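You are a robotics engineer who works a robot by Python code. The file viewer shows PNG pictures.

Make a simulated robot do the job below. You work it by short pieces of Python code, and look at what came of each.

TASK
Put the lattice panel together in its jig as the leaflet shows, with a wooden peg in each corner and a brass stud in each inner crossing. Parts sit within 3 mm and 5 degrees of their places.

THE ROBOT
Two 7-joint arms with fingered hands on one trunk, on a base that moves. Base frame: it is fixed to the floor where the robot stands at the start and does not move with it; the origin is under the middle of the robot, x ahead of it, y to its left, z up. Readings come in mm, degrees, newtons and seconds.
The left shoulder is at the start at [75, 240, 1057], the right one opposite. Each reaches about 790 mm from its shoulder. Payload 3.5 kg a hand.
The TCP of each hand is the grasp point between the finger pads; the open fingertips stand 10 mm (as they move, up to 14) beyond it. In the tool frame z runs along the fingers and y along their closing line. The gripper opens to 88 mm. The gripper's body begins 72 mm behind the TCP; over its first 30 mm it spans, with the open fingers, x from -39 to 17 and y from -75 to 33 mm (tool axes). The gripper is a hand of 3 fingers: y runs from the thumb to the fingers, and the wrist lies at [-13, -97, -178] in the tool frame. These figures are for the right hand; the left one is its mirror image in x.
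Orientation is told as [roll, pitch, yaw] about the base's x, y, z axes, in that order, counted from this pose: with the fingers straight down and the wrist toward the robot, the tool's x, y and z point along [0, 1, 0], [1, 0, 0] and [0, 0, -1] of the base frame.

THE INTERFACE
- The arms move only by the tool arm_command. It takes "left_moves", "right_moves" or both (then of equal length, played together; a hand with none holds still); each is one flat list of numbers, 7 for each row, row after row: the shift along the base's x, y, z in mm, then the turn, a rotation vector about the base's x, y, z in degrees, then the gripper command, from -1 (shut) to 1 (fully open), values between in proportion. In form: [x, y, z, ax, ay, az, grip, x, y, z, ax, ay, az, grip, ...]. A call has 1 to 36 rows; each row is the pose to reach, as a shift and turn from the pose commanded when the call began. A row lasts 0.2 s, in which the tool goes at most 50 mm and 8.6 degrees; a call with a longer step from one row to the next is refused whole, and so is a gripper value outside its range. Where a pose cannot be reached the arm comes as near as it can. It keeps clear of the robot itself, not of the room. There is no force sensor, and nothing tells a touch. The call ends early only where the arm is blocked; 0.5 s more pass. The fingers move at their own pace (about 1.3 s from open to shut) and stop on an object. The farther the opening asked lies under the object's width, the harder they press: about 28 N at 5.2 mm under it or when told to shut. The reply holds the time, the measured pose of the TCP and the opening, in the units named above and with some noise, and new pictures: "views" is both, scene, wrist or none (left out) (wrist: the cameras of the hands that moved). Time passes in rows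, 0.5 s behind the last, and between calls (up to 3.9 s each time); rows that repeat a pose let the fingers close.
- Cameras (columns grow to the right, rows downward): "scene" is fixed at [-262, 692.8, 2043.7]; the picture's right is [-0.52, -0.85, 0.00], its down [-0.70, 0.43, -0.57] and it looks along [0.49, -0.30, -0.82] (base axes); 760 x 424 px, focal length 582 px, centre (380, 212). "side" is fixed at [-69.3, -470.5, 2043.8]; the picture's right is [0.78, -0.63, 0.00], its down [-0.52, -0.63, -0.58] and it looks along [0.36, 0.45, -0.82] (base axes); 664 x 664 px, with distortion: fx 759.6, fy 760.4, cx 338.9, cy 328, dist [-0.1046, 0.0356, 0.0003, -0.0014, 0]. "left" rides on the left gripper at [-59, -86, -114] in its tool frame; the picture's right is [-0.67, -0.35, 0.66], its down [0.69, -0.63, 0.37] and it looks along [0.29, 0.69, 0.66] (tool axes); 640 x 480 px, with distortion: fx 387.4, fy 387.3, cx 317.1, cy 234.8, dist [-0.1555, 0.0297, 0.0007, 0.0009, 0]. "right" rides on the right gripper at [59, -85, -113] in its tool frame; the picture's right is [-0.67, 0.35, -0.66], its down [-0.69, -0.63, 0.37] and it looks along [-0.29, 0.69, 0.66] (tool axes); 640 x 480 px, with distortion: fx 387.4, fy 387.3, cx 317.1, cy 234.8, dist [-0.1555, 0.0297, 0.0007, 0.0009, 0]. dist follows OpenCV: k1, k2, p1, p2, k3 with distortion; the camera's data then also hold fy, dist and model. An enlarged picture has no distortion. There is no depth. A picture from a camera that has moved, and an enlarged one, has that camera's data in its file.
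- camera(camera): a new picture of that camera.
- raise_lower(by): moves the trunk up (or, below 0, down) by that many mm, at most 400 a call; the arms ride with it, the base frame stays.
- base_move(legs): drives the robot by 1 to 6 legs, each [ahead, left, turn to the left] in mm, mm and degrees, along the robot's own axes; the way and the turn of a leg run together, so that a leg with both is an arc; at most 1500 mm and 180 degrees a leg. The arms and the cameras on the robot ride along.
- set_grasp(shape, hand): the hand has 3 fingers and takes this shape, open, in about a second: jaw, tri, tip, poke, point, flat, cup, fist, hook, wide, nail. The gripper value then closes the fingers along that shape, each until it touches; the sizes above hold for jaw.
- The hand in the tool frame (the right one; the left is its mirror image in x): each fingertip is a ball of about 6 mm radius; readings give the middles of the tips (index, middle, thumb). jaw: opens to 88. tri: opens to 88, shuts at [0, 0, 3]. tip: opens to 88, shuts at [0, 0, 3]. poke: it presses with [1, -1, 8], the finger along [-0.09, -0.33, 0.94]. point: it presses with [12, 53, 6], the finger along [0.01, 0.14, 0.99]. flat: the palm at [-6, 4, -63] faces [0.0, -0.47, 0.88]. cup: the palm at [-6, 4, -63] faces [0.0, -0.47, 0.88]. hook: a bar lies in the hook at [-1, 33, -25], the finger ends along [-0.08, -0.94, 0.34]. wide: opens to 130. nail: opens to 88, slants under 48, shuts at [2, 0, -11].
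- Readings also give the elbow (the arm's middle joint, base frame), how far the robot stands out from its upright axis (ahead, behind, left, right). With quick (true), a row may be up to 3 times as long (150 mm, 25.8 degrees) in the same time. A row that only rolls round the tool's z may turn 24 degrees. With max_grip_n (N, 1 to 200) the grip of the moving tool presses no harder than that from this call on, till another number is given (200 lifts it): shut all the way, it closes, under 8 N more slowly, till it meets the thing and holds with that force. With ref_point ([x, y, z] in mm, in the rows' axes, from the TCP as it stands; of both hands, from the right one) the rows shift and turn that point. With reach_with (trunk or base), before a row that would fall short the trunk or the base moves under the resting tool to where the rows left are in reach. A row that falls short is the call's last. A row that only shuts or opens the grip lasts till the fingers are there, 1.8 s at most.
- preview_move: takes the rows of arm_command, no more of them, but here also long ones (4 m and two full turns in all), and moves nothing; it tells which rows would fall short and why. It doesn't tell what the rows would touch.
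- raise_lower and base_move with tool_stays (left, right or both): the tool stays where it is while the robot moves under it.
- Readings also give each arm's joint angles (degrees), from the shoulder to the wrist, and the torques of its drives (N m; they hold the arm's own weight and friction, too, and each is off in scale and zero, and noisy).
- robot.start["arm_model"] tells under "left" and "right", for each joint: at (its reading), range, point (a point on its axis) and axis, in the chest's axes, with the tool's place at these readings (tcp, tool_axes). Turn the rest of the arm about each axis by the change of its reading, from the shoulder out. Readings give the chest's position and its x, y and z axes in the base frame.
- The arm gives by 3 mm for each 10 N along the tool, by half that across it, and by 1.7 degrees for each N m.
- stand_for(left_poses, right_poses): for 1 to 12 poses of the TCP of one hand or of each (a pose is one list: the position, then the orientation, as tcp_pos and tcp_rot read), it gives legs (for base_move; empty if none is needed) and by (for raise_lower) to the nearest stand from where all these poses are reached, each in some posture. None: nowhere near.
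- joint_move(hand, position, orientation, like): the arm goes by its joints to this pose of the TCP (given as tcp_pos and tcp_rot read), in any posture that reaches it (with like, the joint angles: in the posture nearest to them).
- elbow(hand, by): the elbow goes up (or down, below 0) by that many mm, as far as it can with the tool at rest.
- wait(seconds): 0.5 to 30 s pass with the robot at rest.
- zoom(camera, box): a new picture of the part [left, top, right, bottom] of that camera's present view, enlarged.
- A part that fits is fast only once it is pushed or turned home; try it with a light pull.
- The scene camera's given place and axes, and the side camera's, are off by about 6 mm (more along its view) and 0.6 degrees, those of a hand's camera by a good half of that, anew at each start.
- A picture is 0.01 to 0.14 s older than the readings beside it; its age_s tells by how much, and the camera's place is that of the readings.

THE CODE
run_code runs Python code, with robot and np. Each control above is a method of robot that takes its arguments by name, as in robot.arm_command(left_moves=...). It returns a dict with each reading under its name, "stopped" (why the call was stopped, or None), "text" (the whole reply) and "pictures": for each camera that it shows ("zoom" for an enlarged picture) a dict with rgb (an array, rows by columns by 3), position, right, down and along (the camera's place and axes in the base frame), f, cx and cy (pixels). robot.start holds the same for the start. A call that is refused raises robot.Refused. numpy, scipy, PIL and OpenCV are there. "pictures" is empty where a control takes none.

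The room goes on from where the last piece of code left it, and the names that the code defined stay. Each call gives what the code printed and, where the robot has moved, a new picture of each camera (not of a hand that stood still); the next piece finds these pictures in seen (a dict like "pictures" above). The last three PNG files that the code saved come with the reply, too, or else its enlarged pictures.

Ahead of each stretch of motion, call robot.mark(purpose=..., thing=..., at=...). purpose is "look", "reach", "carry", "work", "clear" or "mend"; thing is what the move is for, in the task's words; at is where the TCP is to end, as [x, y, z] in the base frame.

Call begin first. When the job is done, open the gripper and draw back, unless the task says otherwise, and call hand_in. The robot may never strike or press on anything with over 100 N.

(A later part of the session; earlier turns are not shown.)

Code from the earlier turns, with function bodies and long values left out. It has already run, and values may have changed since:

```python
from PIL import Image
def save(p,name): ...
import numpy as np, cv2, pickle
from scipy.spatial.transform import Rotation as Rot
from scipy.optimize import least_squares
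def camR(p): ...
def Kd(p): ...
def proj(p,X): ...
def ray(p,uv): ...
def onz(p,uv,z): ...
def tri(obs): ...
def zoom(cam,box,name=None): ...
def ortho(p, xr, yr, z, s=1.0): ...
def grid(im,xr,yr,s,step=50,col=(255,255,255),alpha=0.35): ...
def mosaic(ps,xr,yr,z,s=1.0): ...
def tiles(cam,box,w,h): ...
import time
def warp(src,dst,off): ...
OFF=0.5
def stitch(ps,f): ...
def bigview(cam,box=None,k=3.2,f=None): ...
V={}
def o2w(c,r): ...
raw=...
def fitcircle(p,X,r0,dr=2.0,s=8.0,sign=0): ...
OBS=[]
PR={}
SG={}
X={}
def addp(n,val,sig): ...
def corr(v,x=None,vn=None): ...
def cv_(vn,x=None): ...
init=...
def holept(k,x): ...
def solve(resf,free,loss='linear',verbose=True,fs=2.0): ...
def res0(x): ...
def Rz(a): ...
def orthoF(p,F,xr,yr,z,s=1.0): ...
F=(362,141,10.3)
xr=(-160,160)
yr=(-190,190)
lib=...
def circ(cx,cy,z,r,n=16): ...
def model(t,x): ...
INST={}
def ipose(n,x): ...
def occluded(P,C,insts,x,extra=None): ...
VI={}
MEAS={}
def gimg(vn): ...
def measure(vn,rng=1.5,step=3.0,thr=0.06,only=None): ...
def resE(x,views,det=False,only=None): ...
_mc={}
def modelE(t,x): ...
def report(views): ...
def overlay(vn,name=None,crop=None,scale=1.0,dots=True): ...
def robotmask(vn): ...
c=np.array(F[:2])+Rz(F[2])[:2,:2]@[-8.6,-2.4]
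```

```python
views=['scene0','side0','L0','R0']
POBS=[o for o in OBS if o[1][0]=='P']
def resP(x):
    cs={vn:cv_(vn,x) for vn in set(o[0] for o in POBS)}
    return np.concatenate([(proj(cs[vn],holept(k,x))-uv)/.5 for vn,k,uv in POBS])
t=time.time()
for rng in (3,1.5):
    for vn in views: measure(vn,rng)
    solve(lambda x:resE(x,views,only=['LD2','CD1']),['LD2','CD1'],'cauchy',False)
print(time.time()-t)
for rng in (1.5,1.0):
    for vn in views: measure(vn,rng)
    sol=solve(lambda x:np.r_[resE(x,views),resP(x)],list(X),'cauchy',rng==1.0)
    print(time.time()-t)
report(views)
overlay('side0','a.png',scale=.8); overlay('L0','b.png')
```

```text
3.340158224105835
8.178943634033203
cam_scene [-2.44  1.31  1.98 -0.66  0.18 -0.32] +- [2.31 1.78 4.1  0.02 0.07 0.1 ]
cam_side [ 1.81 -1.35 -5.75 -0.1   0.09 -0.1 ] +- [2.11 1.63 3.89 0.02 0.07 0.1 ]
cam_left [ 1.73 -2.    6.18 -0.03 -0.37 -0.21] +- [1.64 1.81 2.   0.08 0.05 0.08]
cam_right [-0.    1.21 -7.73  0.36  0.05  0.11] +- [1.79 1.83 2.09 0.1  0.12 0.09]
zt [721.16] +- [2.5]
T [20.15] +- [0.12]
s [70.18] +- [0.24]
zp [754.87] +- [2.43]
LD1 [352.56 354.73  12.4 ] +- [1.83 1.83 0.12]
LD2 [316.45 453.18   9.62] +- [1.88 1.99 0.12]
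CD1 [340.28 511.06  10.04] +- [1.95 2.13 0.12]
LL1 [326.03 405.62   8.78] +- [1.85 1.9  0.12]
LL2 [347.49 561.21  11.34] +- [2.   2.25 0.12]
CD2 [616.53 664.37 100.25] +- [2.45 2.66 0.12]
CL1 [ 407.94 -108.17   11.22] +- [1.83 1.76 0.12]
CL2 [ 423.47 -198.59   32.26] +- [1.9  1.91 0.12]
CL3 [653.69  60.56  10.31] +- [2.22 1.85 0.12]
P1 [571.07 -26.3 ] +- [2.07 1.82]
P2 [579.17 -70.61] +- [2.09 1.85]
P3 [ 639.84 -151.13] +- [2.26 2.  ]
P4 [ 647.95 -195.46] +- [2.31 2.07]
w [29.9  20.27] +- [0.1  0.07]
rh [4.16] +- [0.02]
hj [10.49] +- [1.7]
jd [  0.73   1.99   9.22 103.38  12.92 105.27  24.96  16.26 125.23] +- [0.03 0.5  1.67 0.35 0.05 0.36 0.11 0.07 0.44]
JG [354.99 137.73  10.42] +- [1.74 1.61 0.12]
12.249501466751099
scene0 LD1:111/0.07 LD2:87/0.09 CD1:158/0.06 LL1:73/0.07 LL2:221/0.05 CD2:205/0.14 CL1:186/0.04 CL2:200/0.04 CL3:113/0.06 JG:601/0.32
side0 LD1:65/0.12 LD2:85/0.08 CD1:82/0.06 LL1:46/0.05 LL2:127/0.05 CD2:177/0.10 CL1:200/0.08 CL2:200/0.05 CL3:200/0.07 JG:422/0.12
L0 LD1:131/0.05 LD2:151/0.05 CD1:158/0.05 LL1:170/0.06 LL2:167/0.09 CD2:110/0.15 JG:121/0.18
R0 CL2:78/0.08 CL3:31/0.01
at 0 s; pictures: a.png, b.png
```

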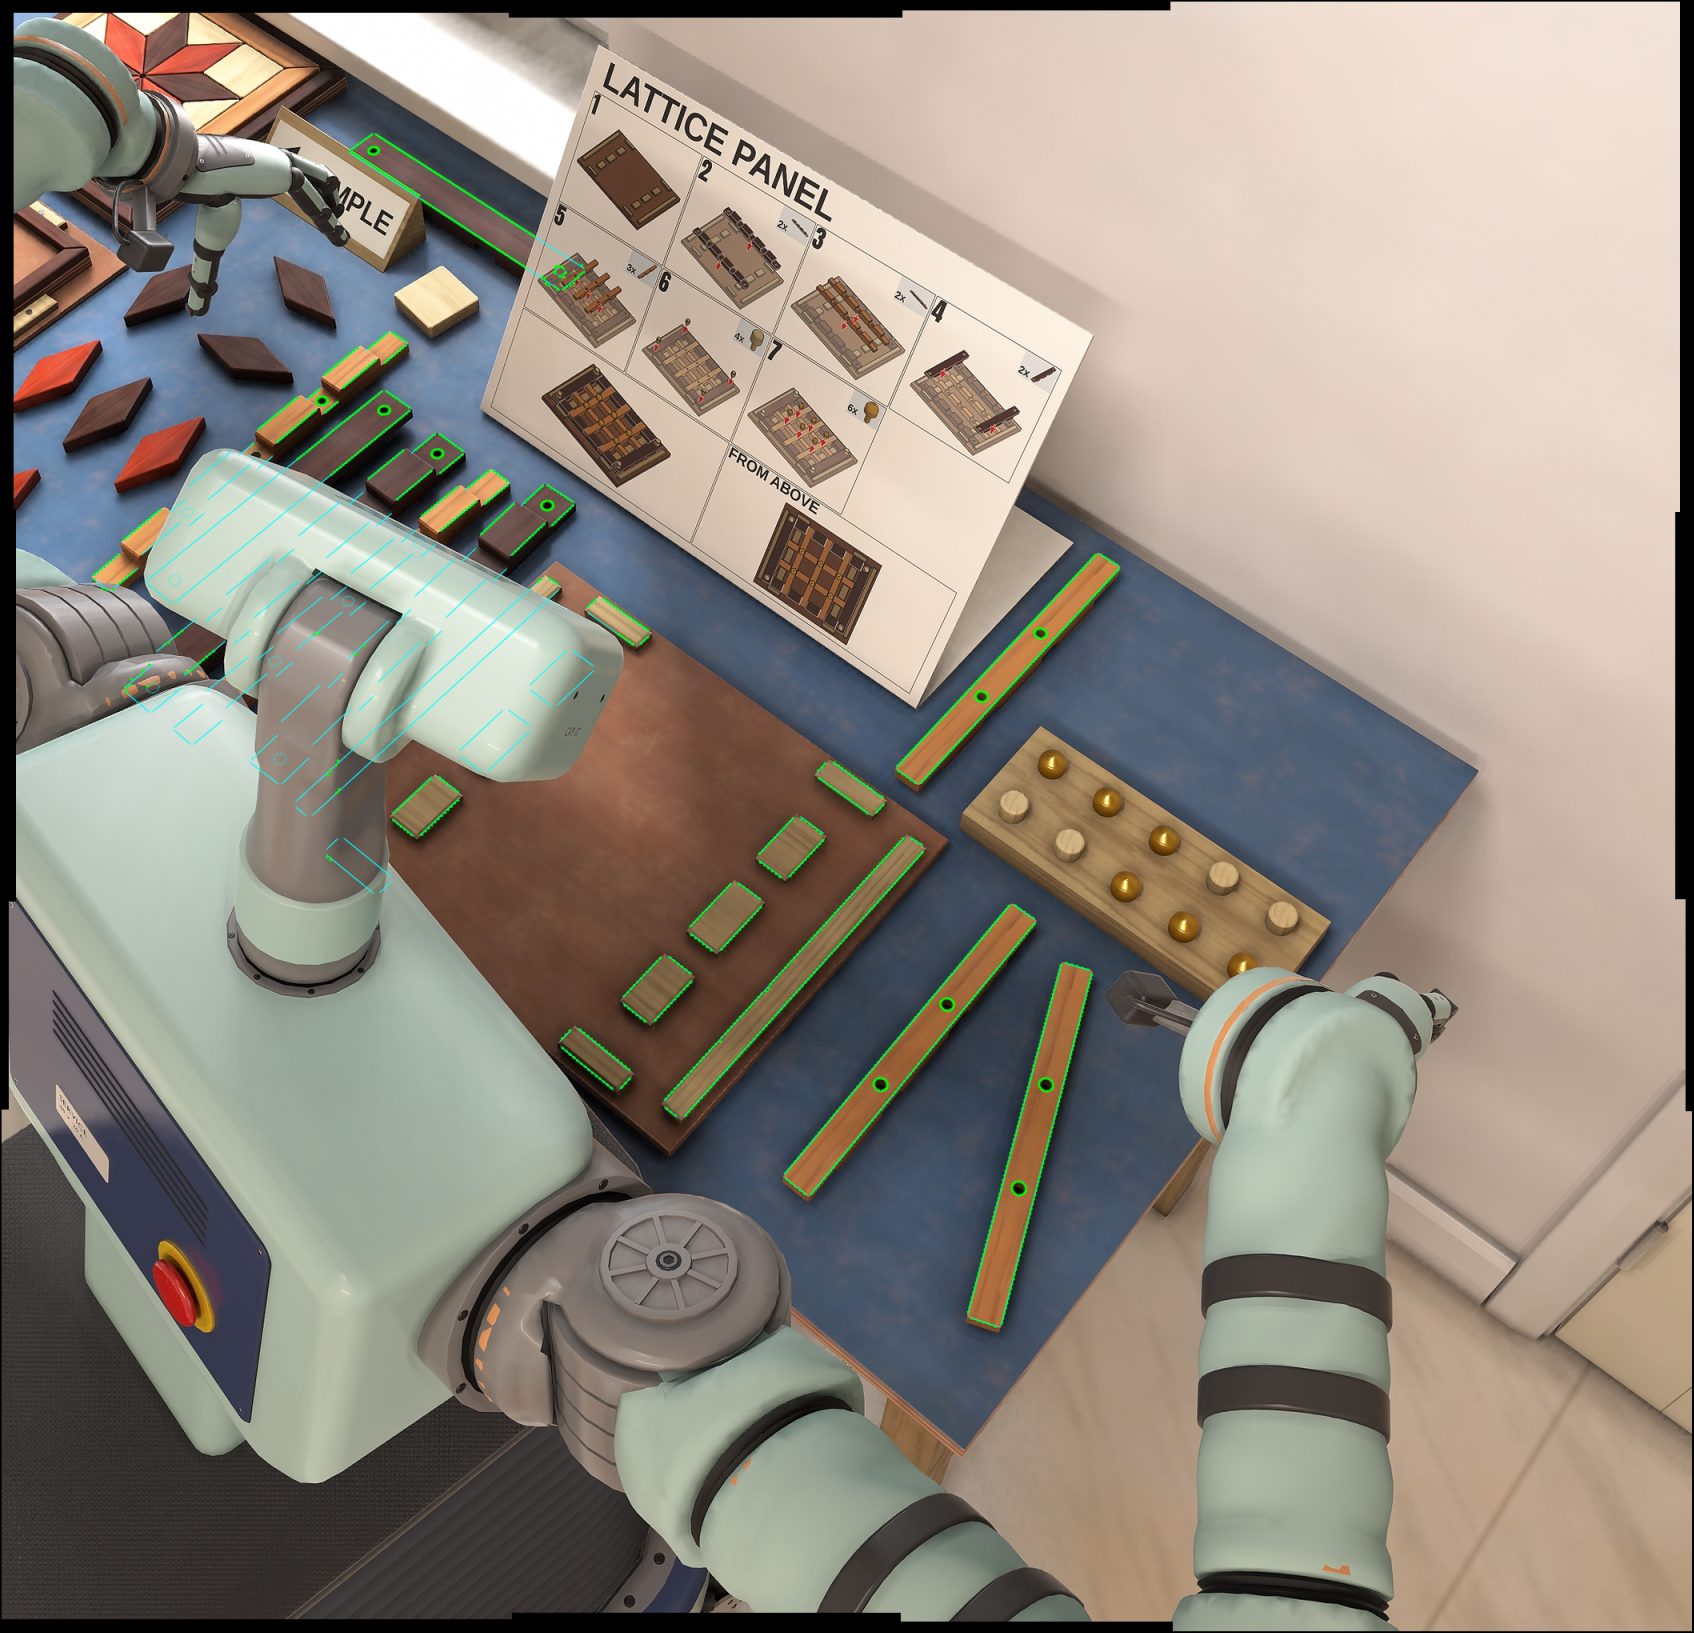

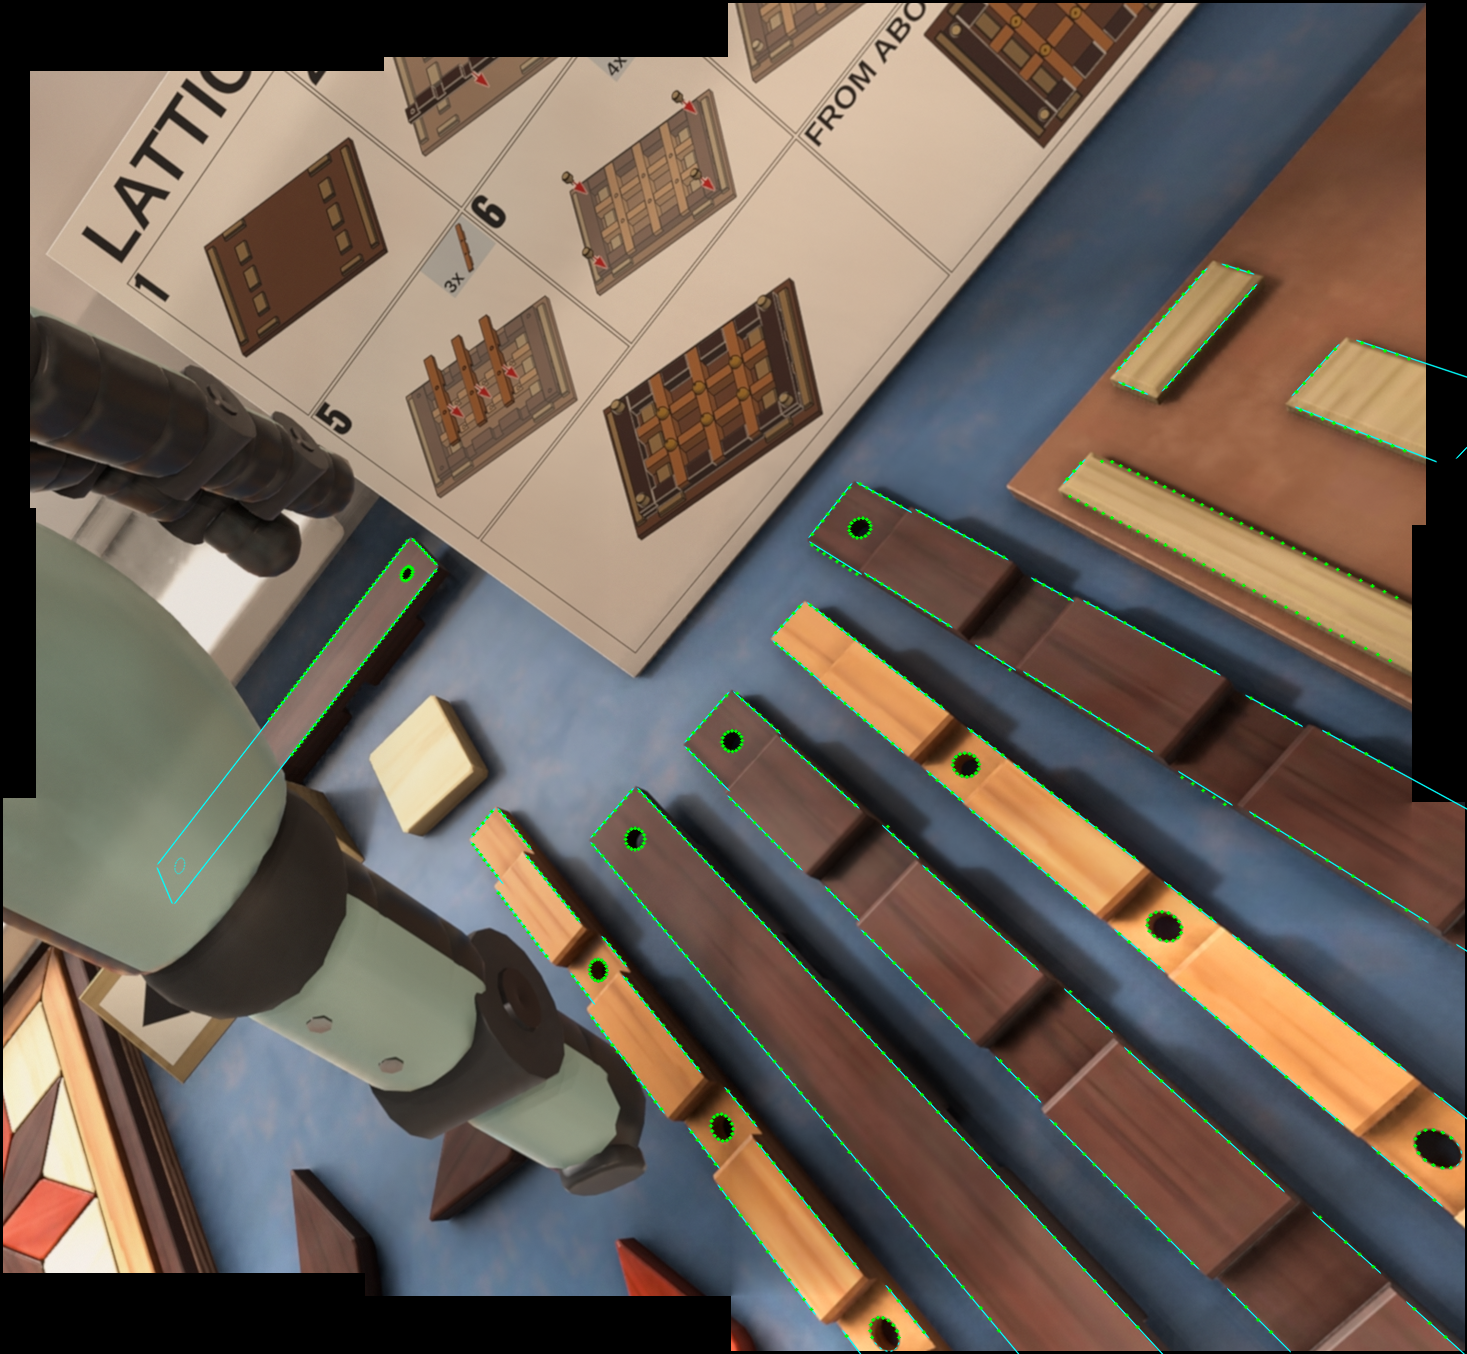

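```python
R0_=np.array([[0,1,0],[1,0,0],[0,0,-1.]]).T
def toolR(rot): return Rot.from_euler('xyz',rot,degrees=True).as_matrix()@R0_
sc=cv_('scene0'); sd=cv_('side0'); l0=cv_('L0')
def t2(a,b,c=None):
    o=[]
    if a: o.append((sc,np.array(a)/.8))
    if b: o.append((sd,np.array(b)/.8))
    if c: o.append((l0,c))
    return tri(o)
def tab(P): return (np.array(P)-np.r_[X['JG'][:2],0])@Rz(X['JG'][2])
for nm,a in {'leaf TL':((324,251),(598,45)),'leaf TR':((731,6),(1092,335)),'leaf BL':((481,548),(481,409)),'leaf BR':((837,297),(918,707)),
 'sign TR':((245,555),(419,196)),'sign TL':((68,667),(283,107)),'sign BR':((286,619),(385,270)),'holder FL':((936,275),(962,813)),'holder BL':((873,221),(1041,726)),'holder BR':((1033,108),(1331,922))}.items():
    P,e=t2(*a); print(nm,P,e,tab(P))
for nm,c,uv in (('leaf backL',sc,(354,414)),('leaf backR',sd,(1073,542)),('sign backR',sd,(426,244)),('table FR',sd,(962,1452))):
    P=onz(c,np.array(uv)/.8,721); print(nm,P,tab(P))
for k in init: print(k,tab(np.r_[X[k][:2],0]))
V['L0f']=bigview('left',[150,120,450,470]); V['R0f']=bigview('right',[200,150,450,470])
ims=[]
for h,vn in (('left','L0f'),('right','R0f')):
    R=toolR(robot.start[h+'_tcp_rot']); p=np.array(robot.start[h+'_tcp_pos']); im=V[vn]['rgb'].copy()
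    print(h,(V[vn]['position']-p)@R)
    for c,col in ((V[vn],(255,0,0)),(corr(V[vn]),(0,255,0))):
        for t in robot.start[h+'_fingertips']:
            P=p+R@t; uv=proj(c,P); r=6*c['f']/np.linalg.norm(P-c['position'])
            cv2.circle(im,tuple(uv.astype(int)),int(r),col,1,cv2.LINE_AA)
    Image.fromarray(im).save(h+'.png')
```

```text
leaf TL [654.18 520.89 990.48] [1.1, 1.1] [363.56 322.72 990.48]
leaf TR [731.66 110.02 986.99] [0.1, 0.1] [365.45 -95.39 986.99]
leaf BL [508.79 494.62 727.51] [0.6, 0.6] [215.81 323.18 727.51]
leaf BR [585.64  82.25 725.07] [1.3, 1.3] [216.81 -96.28 725.07]
sign TR [579.22 671.86 772.52] [1.2, 1.2] [317.14 484.76 772.52]
sign TL [554.74 831.08 770.06] [0.8, 0.8] [321.86 645.78 770.06]
sign BR [535.3  664.96 723.07] [0.6, 0.6] [272.7  485.92 723.07]
holder FL [546.26  -4.71 741.41] [1.2, 1.2] [ 162.35 -174.68  741.41]
holder BL [633.25  10.36 743.19] [0.1, 0.1] [ 250.63 -175.6   743.19]
holder BR [ 677.87 -215.08  738.63] [0.5, 0.5] [ 253.73 -405.39  738.63]
leaf backL [699.2 530.  721. ] [409.48 323.55 721.  ]
leaf backR [775.99 119.23 721.  ] [410.71 -94.35 721.  ]
sign backR [579.49 670.02 721.  ] [317.08 482.9  721.  ]
table FR [ 267.13 -305.68  721.  ] [-166.61 -420.2   721.  ]
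LD1 [ 36.86 213.86   0.  ]
LD2 [ 19.15 317.22   0.  ]
CD1 [ 53.06 369.84   0.  ]
LL1 [ 19.97 268.71   0.  ]
LL2 [ 69.21 417.85   0.  ]
CD2 [352.48 470.65   0.  ]
CL1 [   7.59 -251.42    0.  ]
CL2 [   6.52 -343.16    0.  ]
CL3 [ 279.81 -129.92    0.  ]
left [ -60.55  -85.99 -113.4 ]
right [  60.5  -84.  -114.4]
at 0 s; pictures: left.png, right.png
```

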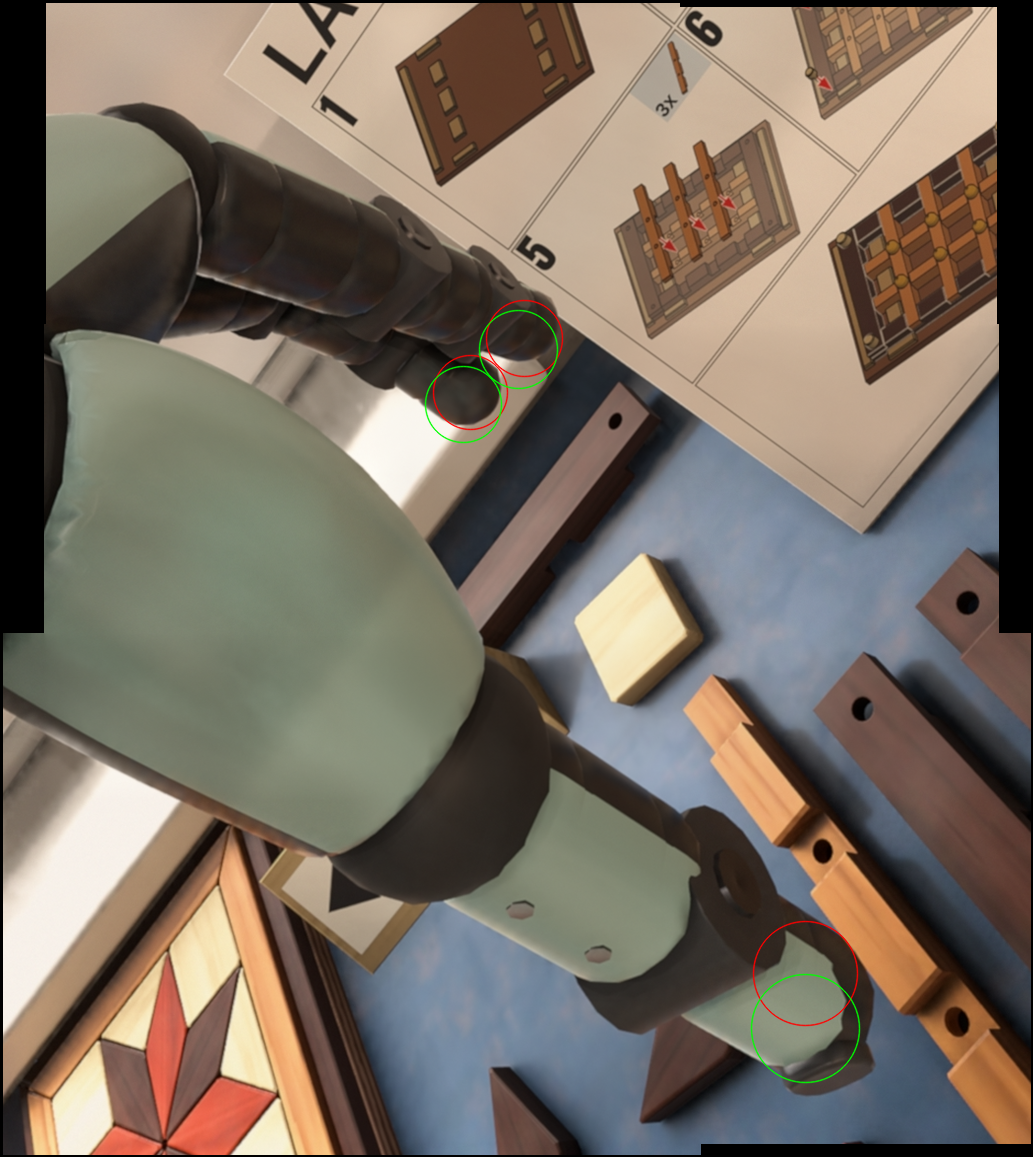

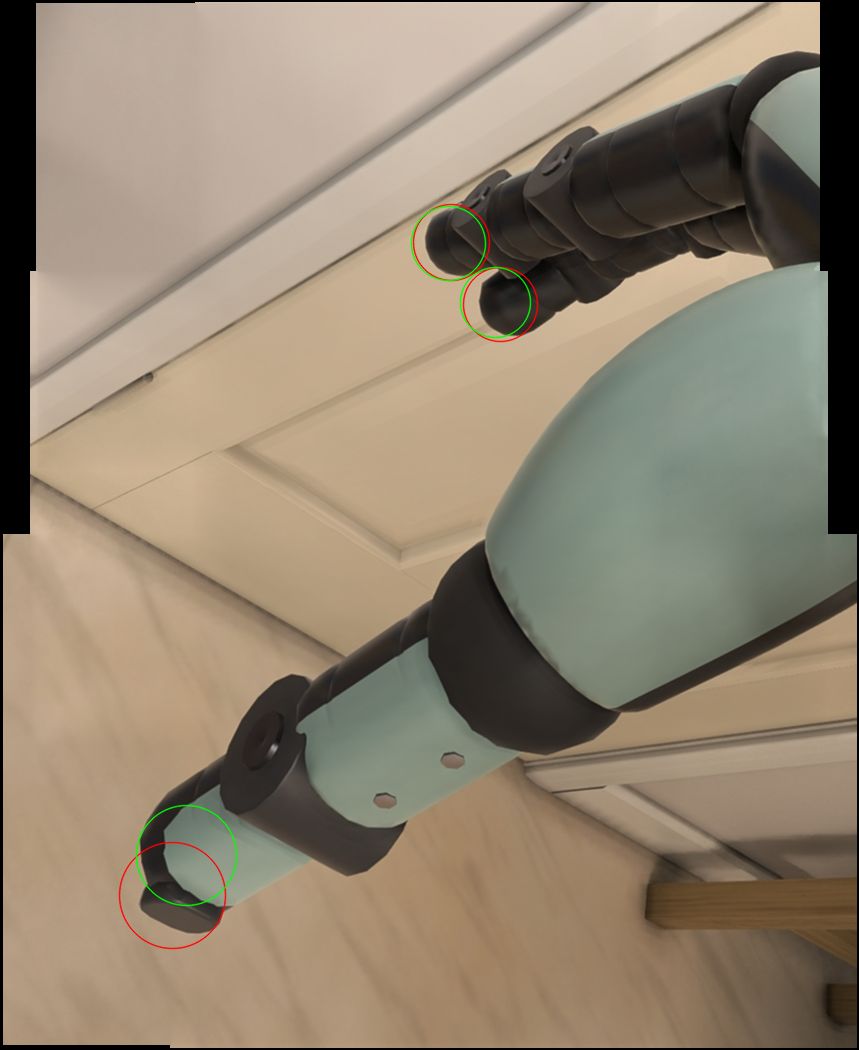

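```python
mot=r'''
def jig(x,y,z=0): 
    return Rz(X['JG'][2])@np.array([x,y,0.])+np.array([X['JG'][0],X['JG'][1],z])
def Ry_(yaw,pitch=0,roll=0): return Rz(yaw)@Rot.from_euler('xyz',[roll,pitch,0],degrees=True).as_matrix()@R0_
def rpy(R): return Rot.from_matrix(R@R0_.T).as_euler('xyz',degrees=True)
def prev(hand,poses):
    p0,Rr,g=CMD[hand]; rows=[]
    for p,R in poses:
        rows+=list(np.array(p)-p0)+list(Rot.from_matrix(R@Rr.T).as_rotvec(degrees=True))+[g]
    r=robot.preview_move(**{hand+'_moves':[float(a) for a in rows]}); return r['text']
'''
exec(mot)
CMD={h:[np.array(robot.start[h+'_tcp_pos'],float),toolR(robot.start[h+'_tcp_rot']),1.0] for h in('left','right')}
def bp(k,u=0,z=736): 
    a=np.radians(X[k][2]); return np.array([X[k][0]+u*np.cos(a),X[k][1]+u*np.sin(a),z])
J=X['JG'][2]
for k,xj in (('LD1',105),('LD2',-105),('LL1',35),('LL2',-35)):
    a=X[k][2]-90
    print(k,prev('left',[(bp(k,23,820),Ry_(a)),(bp(k,23),Ry_(a)),(bp(k,23,820),Ry_(a)),(jig(xj,23,800),Ry_(J)),(jig(xj,23,746),Ry_(J))]))
a=X['CD1'][2]-90
for yj in (140,-140):
    print('CD1',prev('left',[(bp('CD1',0,820),Ry_(a)),(bp('CD1'),Ry_(a)),(bp('CD1',0,820),Ry_(a)),(jig(0,yj,800),Ry_(J-90)),(jig(0,yj,746),Ry_(J-90))]))
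a=X['CD2'][2]-90
print('CD2',prev('left',[(bp('CD2',0,850),Ry_(a)),(bp('CD2',-15),Ry_(a))]))
for k,yj in (('CL1',70),('CL2',0),('CL3',-70)):
    a=X[k][2]+90
    print(k,prev('right',[(bp(k,0,820),Ry_(a)),(bp(k,0),Ry_(a)),(bp(k,0,820),Ry_(a)),(jig(0,yj,800),Ry_(J+90)),(jig(0,yj,746),Ry_(J+90))]))
```

```text
LD1 every row is in reach
left fingertips at the last pose, as now bent (base frame): [[502.0, 182.0, 745.0], [500.0, 196.0, 744.0], [404.0, 169.0, 746.0]]
LD2 left hand would fall short: row 4, 5 (row 4: joint 4 at its end (1 is at the shoulder); short by 196.0 mm and 55.0 degrees; the last pose is in reach with the trunk moved by 100.0 mm; with reach_with the robot looks for a place from which the rows are in reach)
left fingertips at the last pose, as now bent (base frame): [[295.0, 144.0, 745.0], [294.0, 158.0, 744.0], [197.0, 131.0, 746.0]]
LL1 left hand would fall short: row 4, 5 (row 4: joint 1, 4 at its end (1 is at the shoulder); short by 79.0 mm and 30.0 degrees; another posture of the arm reaches the last pose; with reach_with the robot looks for a place from which the rows are in reach)
left fingertips at the last pose, as now bent (base frame): [[433.0, 169.0, 745.0], [432.0, 183.0, 744.0], [335.0, 156.0, 746.0]]
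LL2 left hand would fall short: row 4, 5 (row 4: joint 1, 4 at its end (1 is at the shoulder); short by 161.0 mm and 34.0 degrees; the last pose is in reach with the trunk moved by 50.0 mm; with reach_with the robot looks for a place from which the rows are in reach)
left fingertips at the last pose, as now bent (base frame): [[364.0, 157.0, 745.0], [363.0, 171.0, 744.0], [266.0, 144.0, 746.0]]
CD1 every row is in reach
left fingertips at the last pose, as now bent (base frame): [[332.0, 225.0, 745.0], [346.0, 227.0, 744.0], [319.0, 323.0, 746.0]]
CD1 every row is in reach
left fingertips at the last pose, as now bent (base frame): [[383.0, -50.0, 745.0], [397.0, -49.0, 744.0], [370.0, 48.0, 746.0]]
CD2 left hand would fall short: row 2 (row 2: the arm is stretched; short by 67.0 mm and 0.0 degrees; the last pose is in reach with the trunk moved by -100.0 mm; with reach_with the robot looks for a place from which the rows are in reach)
left fingertips at the last pose, as now bent (base frame): [[667.0, 652.0, 735.0], [665.0, 666.0, 734.0], [569.0, 639.0, 736.0]]
CL1 right hand would fall short: row 1, 2, 3, 4, 5 (row 1: joint 7 at its end (1 is at the shoulder); short by 212.0 mm and 70.0 degrees; another posture of the arm reaches the last pose; with reach_with the robot looks for a place from which the rows are in reach)
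right fingertips at the last pose, as now bent (base frame): [[327.0, 254.0, 746.0], [341.0, 258.0, 745.0], [350.0, 158.0, 747.0]]
CL2 right hand would fall short: row 1, 2, 3, 4, 5 (row 1: joint 7 at its end (1 is at the shoulder); short by 202.0 mm and 101.0 degrees; another posture of the arm reaches the last pose; with reach_with the robot looks for a place from which the rows are in reach)
right fingertips at the last pose, as now bent (base frame): [[340.0, 186.0, 746.0], [354.0, 189.0, 745.0], [363.0, 89.0, 747.0]]
CL3 right hand would fall short: row 1, 2, 3, 4, 5 (row 1: joint 7 at its end (1 is at the shoulder); short by 283.0 mm and 58.0 degrees; another posture of the arm reaches the last pose; with reach_with the robot looks for a place from which the rows are in reach)
right fingertips at the last pose, as now bent (base frame): [[353.0, 117.0, 746.0], [366.0, 120.0, 745.0], [376.0, 20.0, 747.0]]
at 0 s; pictures: scene, side
```

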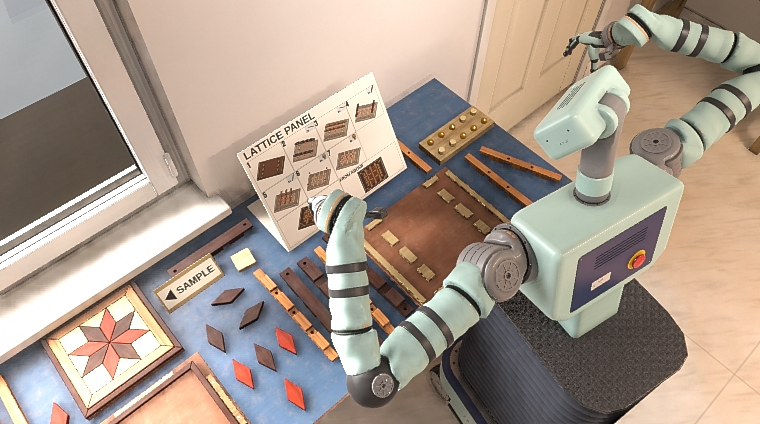

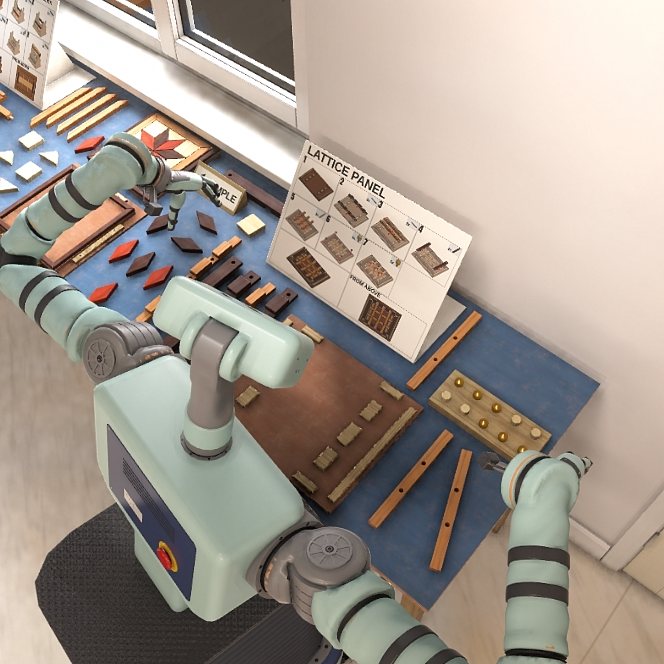

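```python
def ps(p,yaw,pitch=0): return [float(a) for a in np.r_[p,rpy(Ry_(yaw,pitch))]]
Lp=[ps(bp(k,23),X[k][2]-90) for k in('LD1','LD2','LL2')]+[ps(jig(x,23,z),J) for x in(105,-105) for z in(746,800)]+[ps(jig(0,y,746),J-90) for y in(140,-140)]
print(robot.stand_for(left_poses=Lp)['text'])
print(robot.stand_for(left_poses=Lp+[ps(bp('CD2',-15),J)])['text'])
Rp=[ps(bp(k),X[k][2]+90) for k in('CL1','CL2','CL3')]+[ps(jig(0,y,746),J+90) for y in(70,-70)]
print(robot.stand_for(right_poses=Rp)['text'])
Rq=[ps(np.r_[X[k],750],J+60) for k in('P1','P4')]+[ps(jig(x,y,760),J+60) for x in(105,-105) for y in(140,-140)]
print(robot.stand_for(right_poses=Rp+Rq)['text'])
AM=robot.start['arm_model']
def fk(hand,q):
    m=AM[hand]; R=np.eye(3); t=np.zeros(3); pts=[];axs=[]
    for i in range(7):
        a=np.array(m['axis'][i]); a=a/np.linalg.norm(a); p=np.array(m['point'][i])
        pts.append(R@p+t); axs.append(R@a)
        Ri=Rot.from_rotvec(a*np.radians(q[i]-m['at'][i])).as_matrix()
        t=R@(p-Ri@p)+t; R=R@Ri
    return R@np.array(m['tcp'])+t,R@np.array(m['tool_axes']).T,np.array(pts),np.array(axs)
def closest(p1,a1,p2,a2):
    s=np.linalg.lstsq(np.c_[a1,-a2],p2-p1,rcond=None)[0]; return p1+s[0]*a1,p2+s[1]*a2
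for h in('left','right'):
    p,R,pts,axs=fk(h,AM[h]['at'])
    for i in range(6):
        a,b=closest(pts[i],axs[i],pts[i+1],axs[i+1]); print(h,i+1,i+2,a,np.linalg.norm(a-b).round(1),np.degrees(np.arccos(axs[i]@axs[i+1])).round(1),(a-p)@R)
```

```text
legs: [[-150.0, 150.0, 0.0]]
by: -100.0
legs: [[-150.0, 225.0, 0.0], [0.0, 0.0, -15.0]]
by: -100.0
legs: [[0.0, 75.0, 0.0], [0.0, 0.0, 15.0]]
by: -100.0
legs: [[0.0, -150.0, 0.0], [0.0, 0.0, 90.0]]
by: 100.0
left 1 2 [ 37.45 234.21  19.85] 19.9 90.0 [-213.32 -245.39  -37.86]
left 2 3 [ 27.36 239.29   3.42] 0.0 90.0 [-208.27 -259.34  -24.53]
left 3 4 [-48.16 527.13 -42.28] 28.9 90.0 [  79.45 -344.33    0.83]
left 4 5 [-31.7 535.  -19.9] 28.9 90.0 [  87.36 -322.74  -16.63]
left 5 6 [145.78 459.88 193.25] 0.1 60.0 [  12.66  -96.87 -177.85]
left 6 7 [145.7 459.9 193.3] 0.0 60.0 [  12.68  -96.94 -177.92]
right 1 2 [  37.46 -234.81   19.71] 19.9 90.0 [  96.92 -349.43  -40.47]
right 2 3 [  57.4  -234.68   20.15] 0.0 90.0 [  97.04 -330.03  -35.86]
right 3 4 [  14.42 -519.72  107.31] 28.8 90.0 [-187.97 -349.66 -131.14]
right 4 5 [  37.41 -517.9   124.59] 28.9 90.0 [-186.15 -323.04 -142.05]
right 5 6 [ 247.16 -344.37  216.47] 0.1 60.0 [ -12.68  -96.82 -177.84]
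right 6 7 [ 247.1  -344.31  216.51] 0.0 60.0 [ -12.63  -96.87 -177.89]
at 0 s; pictures: scene, side
```

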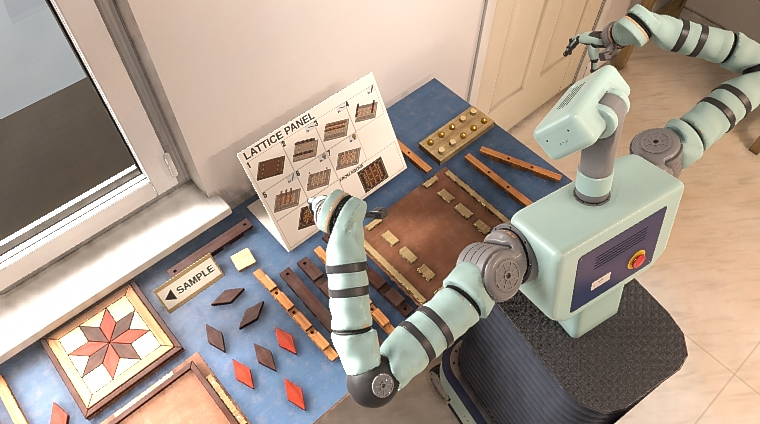

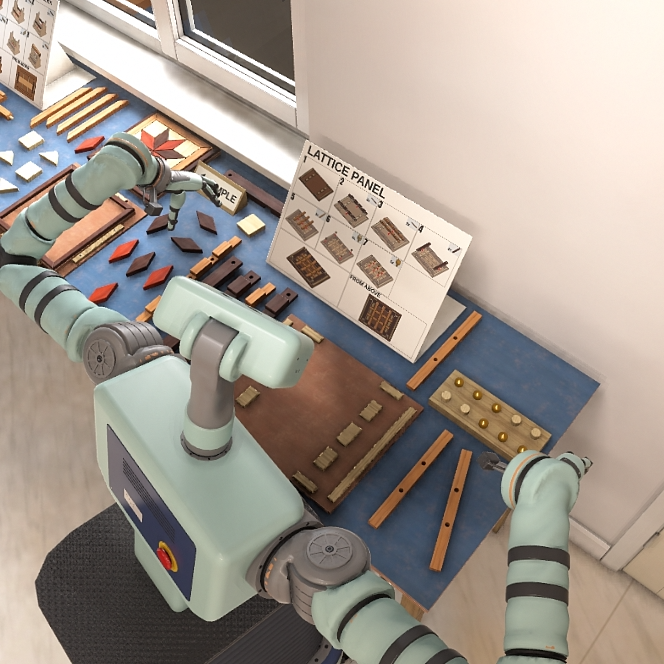

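```python
a=zoom('scene',[380,210,760,424],'a.png'); b=zoom('side',[0,330,334,664],'b.png'); c=zoom('side',[230,450,444,664],'c.png')
```

```text
at 0 s; pictures: a.png, b.png, c.png
```

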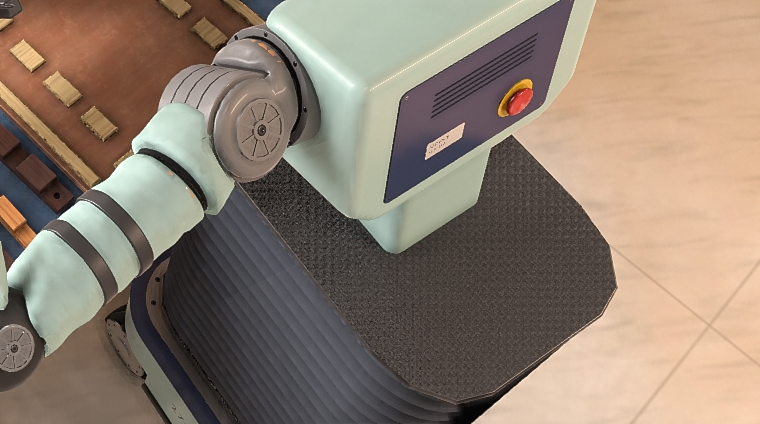

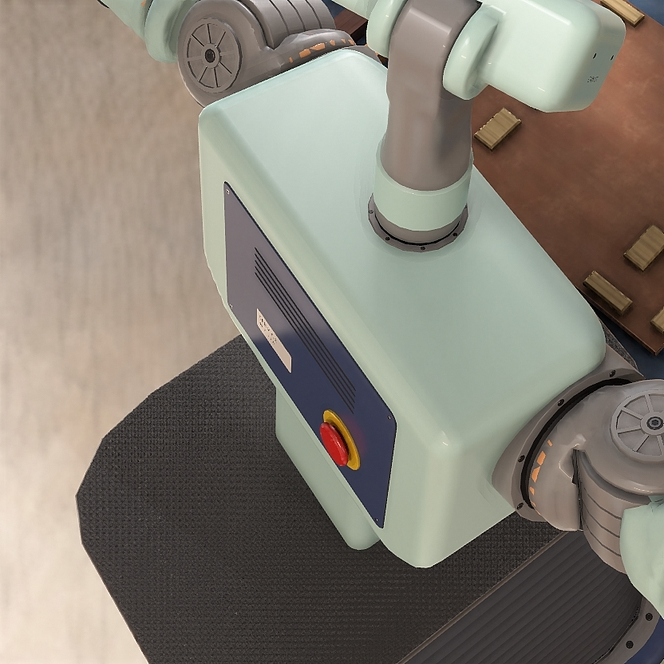

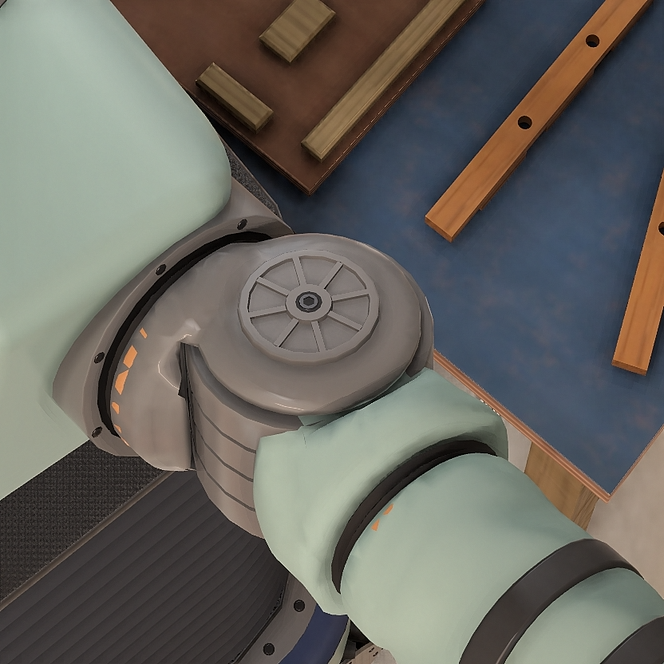

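```python
def rotv(a,th):
    K=np.array([[0,-a[2],a[1]],[a[2],0,-a[0]],[-a[1],a[0],0]]); return np.eye(3)+np.sin(th)*K+(1-np.cos(th))*K@K
AMn={h:dict(a=[np.array(a)/np.linalg.norm(a) for a in AM[h]['axis']],p=[np.array(p) for p in AM[h]['point']],at=np.array(AM[h]['at']),rg=np.array(AM[h]['range']),tcp=np.array(AM[h]['tcp']),R=np.array(AM[h]['tool_axes']).T) for h in AM}
def fk(hand,q):
    m=AMn[hand]; R=np.eye(3); t=np.zeros(3); pts=[];axs=[]
    for i in range(7):
        a=m['a'][i]; p=m['p'][i]; pts.append(R@p+t); axs.append(R@a)
        Ri=rotv(a,np.radians(q[i]-m['at'][i])); t=R@(p-Ri@p)+t; R=R@Ri
    return R@m['tcp']+t,R@m['R'],np.array(pts),np.array(axs)
def ik(hand,pc,Rc,q,n=40,ns=True):
    q=np.array(q,float); rg=AMn[hand]['rg']
    for it in range(n):
        p,R,pts,axs=fk(hand,q); dR=Rc@R.T
        w=cv2.Rodrigues(dR)[0].ravel(); e=np.r_[(pc-p)/300,w]
        Jm=np.r_[np.cross(axs,p-pts).T/300,axs.T]
        Jp=Jm.T@np.linalg.inv(Jm@Jm.T+1e-3*np.eye(6)); dq=Jp@e
        if ns and it<n-5:
            g=np.exp(-(q-rg[:,0])/20)-np.exp(-(rg[:,1]-q)/20)
            nv=np.linalg.svd(Jm)[2][-1]; dq=dq+nv*(nv@g)*.3
        m=np.abs(dq).max(); 
        if m>.25: dq*=.25/m
        q=np.clip(q+np.degrees(dq),rg[:,0],rg[:,1])
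    p,R,pts,axs=fk(hand,q)
    return q,np.linalg.norm(pc-p)+300*np.linalg.norm(cv2.Rodrigues(Rc@R.T)[0]),pts
C0=np.array(robot.start['chest position']); CR0=np.array(robot.start['chest axes']).T
def chest(st): 
    return Rz(st[2])@(C0+[0,0,st[3]])+[st[0],st[1],0],Rz(st[2])@CR0
def seq(hand,st,poses,q,show=False):
    c,Rc=chest(st); out=[]; rg=AMn[hand]['rg']
    for nm,p,R in poses:
        q,e,pts=ik(hand,Rc.T@(p-c),Rc.T@R,q)
        mg=np.minimum(q-rg[:,0],rg[:,1]-q); out.append((nm,int(mg.min()) if e<2 else -int(e),int(mg.argmin())+1))
        if show: print(nm,q.round(0),round(e,1),'elbow',(Rc@pts[3]+c).round(0),'wrist(chest)',pts[5].round(0))
    return out
LP=[('LD1',bp('LD1',23),Ry_(J-90)),('far',jig(105,23,746),Ry_(J)),('LD2',bp('LD2',23),Ry_(J-90)),('nearhi',jig(-105,23,790),Ry_(J)),('near',jig(-105,23,746),Ry_(J)),('LL2',bp('LL2',23),Ry_(J-90)),('CDr',jig(0,-140,746),Ry_(J-90)),('CD1',bp('CD1'),Ry_(J-90)),('CD2',bp('CD2',-15),Ry_(J)),('CDl',jig(0,140,746),Ry_(J-90))]
for st in [(0,0,0,0),(0,0,0,100),(0,0,0,150),(-60,0,0,0),(-100,100,10,0),(-80,200,10,0),(-80,200,10,-50),(-100,250,10,0),(-100,300,10,0),(-50,150,10,50),(-60,220,10,30)]:
    print(st,seq('left',st,LP,AM['left']['at']))
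seq('left',(-80,200,10,0),LP,AM['left']['at'],True);
```

```text
(0, 0, 0, 0) [('LD1', 33, 4), ('far', 13, 4), ('LD2', 28, 5), ('nearhi', -208, 4), ('near', -140, 4), ('LL2', 21, 5), ('CDr', 21, 4), ('CD1', 24, 5), ('CD2', -17, 4), ('CDl', -1819, 1)]
(0, 0, 0, 100) [('LD1', 46, 4), ('far', 27, 4), ('LD2', 34, 5), ('nearhi', -28, 4), ('near', 5, 4), ('LL2', 48, 4), ('CDr', 12, 5), ('CD1', 66, 2), ('CD2', -62, 4), ('CDl', 25, 4)]
(0, 0, 0, 150) [('LD1', 54, 4), ('far', 35, 4), ('LD2', 47, 3), ('nearhi', 6, 4), ('near', 14, 4), ('LL2', 31, 4), ('CDr', 14, 5), ('CD1', 62, 4), ('CD2', -98, 4), ('CDl', -845, 2)]
(-60, 0, 0, 0) [('LD1', 40, 5), ('far', 25, 4), ('LD2', 28, 5), ('nearhi', -121, 4), ('near', -67, 4), ('LL2', 27, 5), ('CDr', 34, 4), ('CD1', 25, 5), ('CD2', -80, 4), ('CDl', 25, 4)]
(-100, 100, 10, 0) [('LD1', 49, 5), ('far', 42, 2), ('LD2', 35, 5), ('nearhi', 9, 2), ('near', 17, 2), ('LL2', 35, 5), ('CDr', 32, 2), ('CD1', 33, 5), ('CD2', -84, 4), ('CDl', -1756, 1)]
(-80, 200, 10, 0) [('LD1', 42, 4), ('far', 29, 2), ('LD2', 36, 4), ('nearhi', 0, 2), ('near', 6, 2), ('LL2', 40, 5), ('CDr', 16, 2), ('CD1', 39, 5), ('CD2', 13, 4), ('CDl', 31, 4)]
(-80, 200, 10, -50) [('LD1', 38, 4), ('far', 34, 2), ('LD2', 32, 4), ('nearhi', 0, 7), ('near', -22, 7), ('LL2', 45, 3), ('CDr', 18, 2), ('CD1', 37, 4), ('CD2', -13, 7), ('CDl', 18, 3)]
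(-100, 250, 10, 0) [('LD1', 47, 4), ('far', 21, 2), ('LD2', 38, 4), ('nearhi', -36, 2), ('near', 2, 2), ('LL2', 42, 5), ('CDr', -63, 2), ('CD1', 42, 4), ('CD2', -4, 4), ('CDl', -1684, 1)]
(-100, 300, 10, 0) [('LD1', -412, 2), ('far', -816, 1), ('LD2', -227, 2), ('nearhi', -629, 2), ('near', -651, 2), ('LL2', -169, 1), ('CDr', -891, 2), ('CD1', -167, 1), ('CD2', -489, 1), ('CDl', -461, 2)]
(-50, 150, 10, 50) [('LD1', 41, 4), ('far', 31, 2), ('LD2', 40, 4), ('nearhi', 13, 2), ('near', 18, 2), ('LL2', 35, 5), ('CDr', 25, 2), ('CD1', 37, 5), ('CD2', -12, 4), ('CDl', 29, 4)]
(-60, 220, 10, 30) [('LD1', 40, 4), ('far', 24, 2), ('LD2', 33, 4), ('nearhi', 2, 2), ('near', 7, 2), ('LL2', 41, 5), ('CDr', 12, 2), ('CD1', 38, 4), ('CD2', 36, 4), ('CDl', 31, 4)]
LD1 [ 55.  46. -47. 102. 103. -76. -16.] 0.0 elbow [154. 646. 903.] wrist(chest) [462. 175. -31.]
far [  74.    6.  -63.   81.   55. -111.  115.] 0.0 elbow [243. 438. 905.] wrist(chest) [ 400. -101.  -37.]
LD2 [ 59.  69. -60. 107. 118. -59. -36.] 0.0 elbow [108. 717. 985.] wrist(chest) [445. 277. -35.]
nearhi [  20.  -23.  -60.  113.   12. -144.   99.] 0.0 elbow [ 13. 312. 787.] wrist(chest) [ 185. -103.  -47.]
near [  20.  -17.  -62.  110.   11. -136.  101.] 0.0 elbow [ 15. 341. 774.] wrist(chest) [ 196. -103.  -90.]
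LL2 [ 40.  55. -21.  87. 123. -98. -40.] 0.0 elbow [ 79. 694. 904.] wrist(chest) [492. 379. -23.]
CDr [ 89.  -6. -72.  57.  90. -57.   3.] 0.0 elbow [253. 355. 959.] wrist(chest) [ 405. -180.  -36.]
CD1 [ 50.  71. -49. 102. 124. -67. -43.] 0.0 elbow [ 80. 726. 976.] wrist(chest) [455. 330. -33.]
CD2 [ 82.  32. -53.  15.  86. -47.  10.] 0.0 elbow [256. 559. 984.] wrist(chest) [638. 333.  15.]
CDl [ 67.  44. -65. 112.  90. -63.   3.] 0.0 elbow [194. 629. 935.] wrist(chest) [403. 100. -36.]
at 0 s; pictures: none, as the robot has not moved
```

```python
a['cam']='scene';b['cam']='side';c['cam']='side'
ca,cb,cc=corr(a),corr(b),corr(c)
P,e=tri([(ca,(460,404)),(cb,(77,492))]); print('platform',P,e); h=P[2]
print(onz(ca,[(616,287),(610,243),(405,382),(240,185),(510,135)],h)); print(onz(cc,[(232,152),(265,185),(280,210),(180,468),(0,610)],h))
print('table edge',[tab(p) for p in onz(cc,[(435,350),(610,497)],721)],tab(onz(sc,np.array([560,1060])/.8,721)))
s1=zoom('scene',[140,170,270,243],'a.png'); s1['cam']='scene'
s2=zoom('side',[190,110,301,221],'b.png'); s2['cam']='side'
s3=zoom('left',[230,200,350,290],'c.png'); s3['cam']='left'
```

```text
platform [-227.09  118.3   818.82] [2.7, 2.7]
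[[-225.52 -118.33  818.82]
 [-186.07 -152.1   818.82]
 [-183.1   151.33  818.82]
 [  85.91  160.91  818.82]
 [ -28.63 -154.63  818.82]]
[[ 206.15  -44.68  818.82]
 [ 208.62  -71.93  818.82]
 [ 206.11  -88.74  818.82]
 [  78.38 -165.92  818.82]
 [ -34.34 -164.46  818.82]]
table edge [array([-165.33, -294.28,  721.  ]), array([-165.74, -421.22,  721.  ])] [-164.18  536.39  721.  ]
at 0 s; pictures: a.png, b.png, c.png
```

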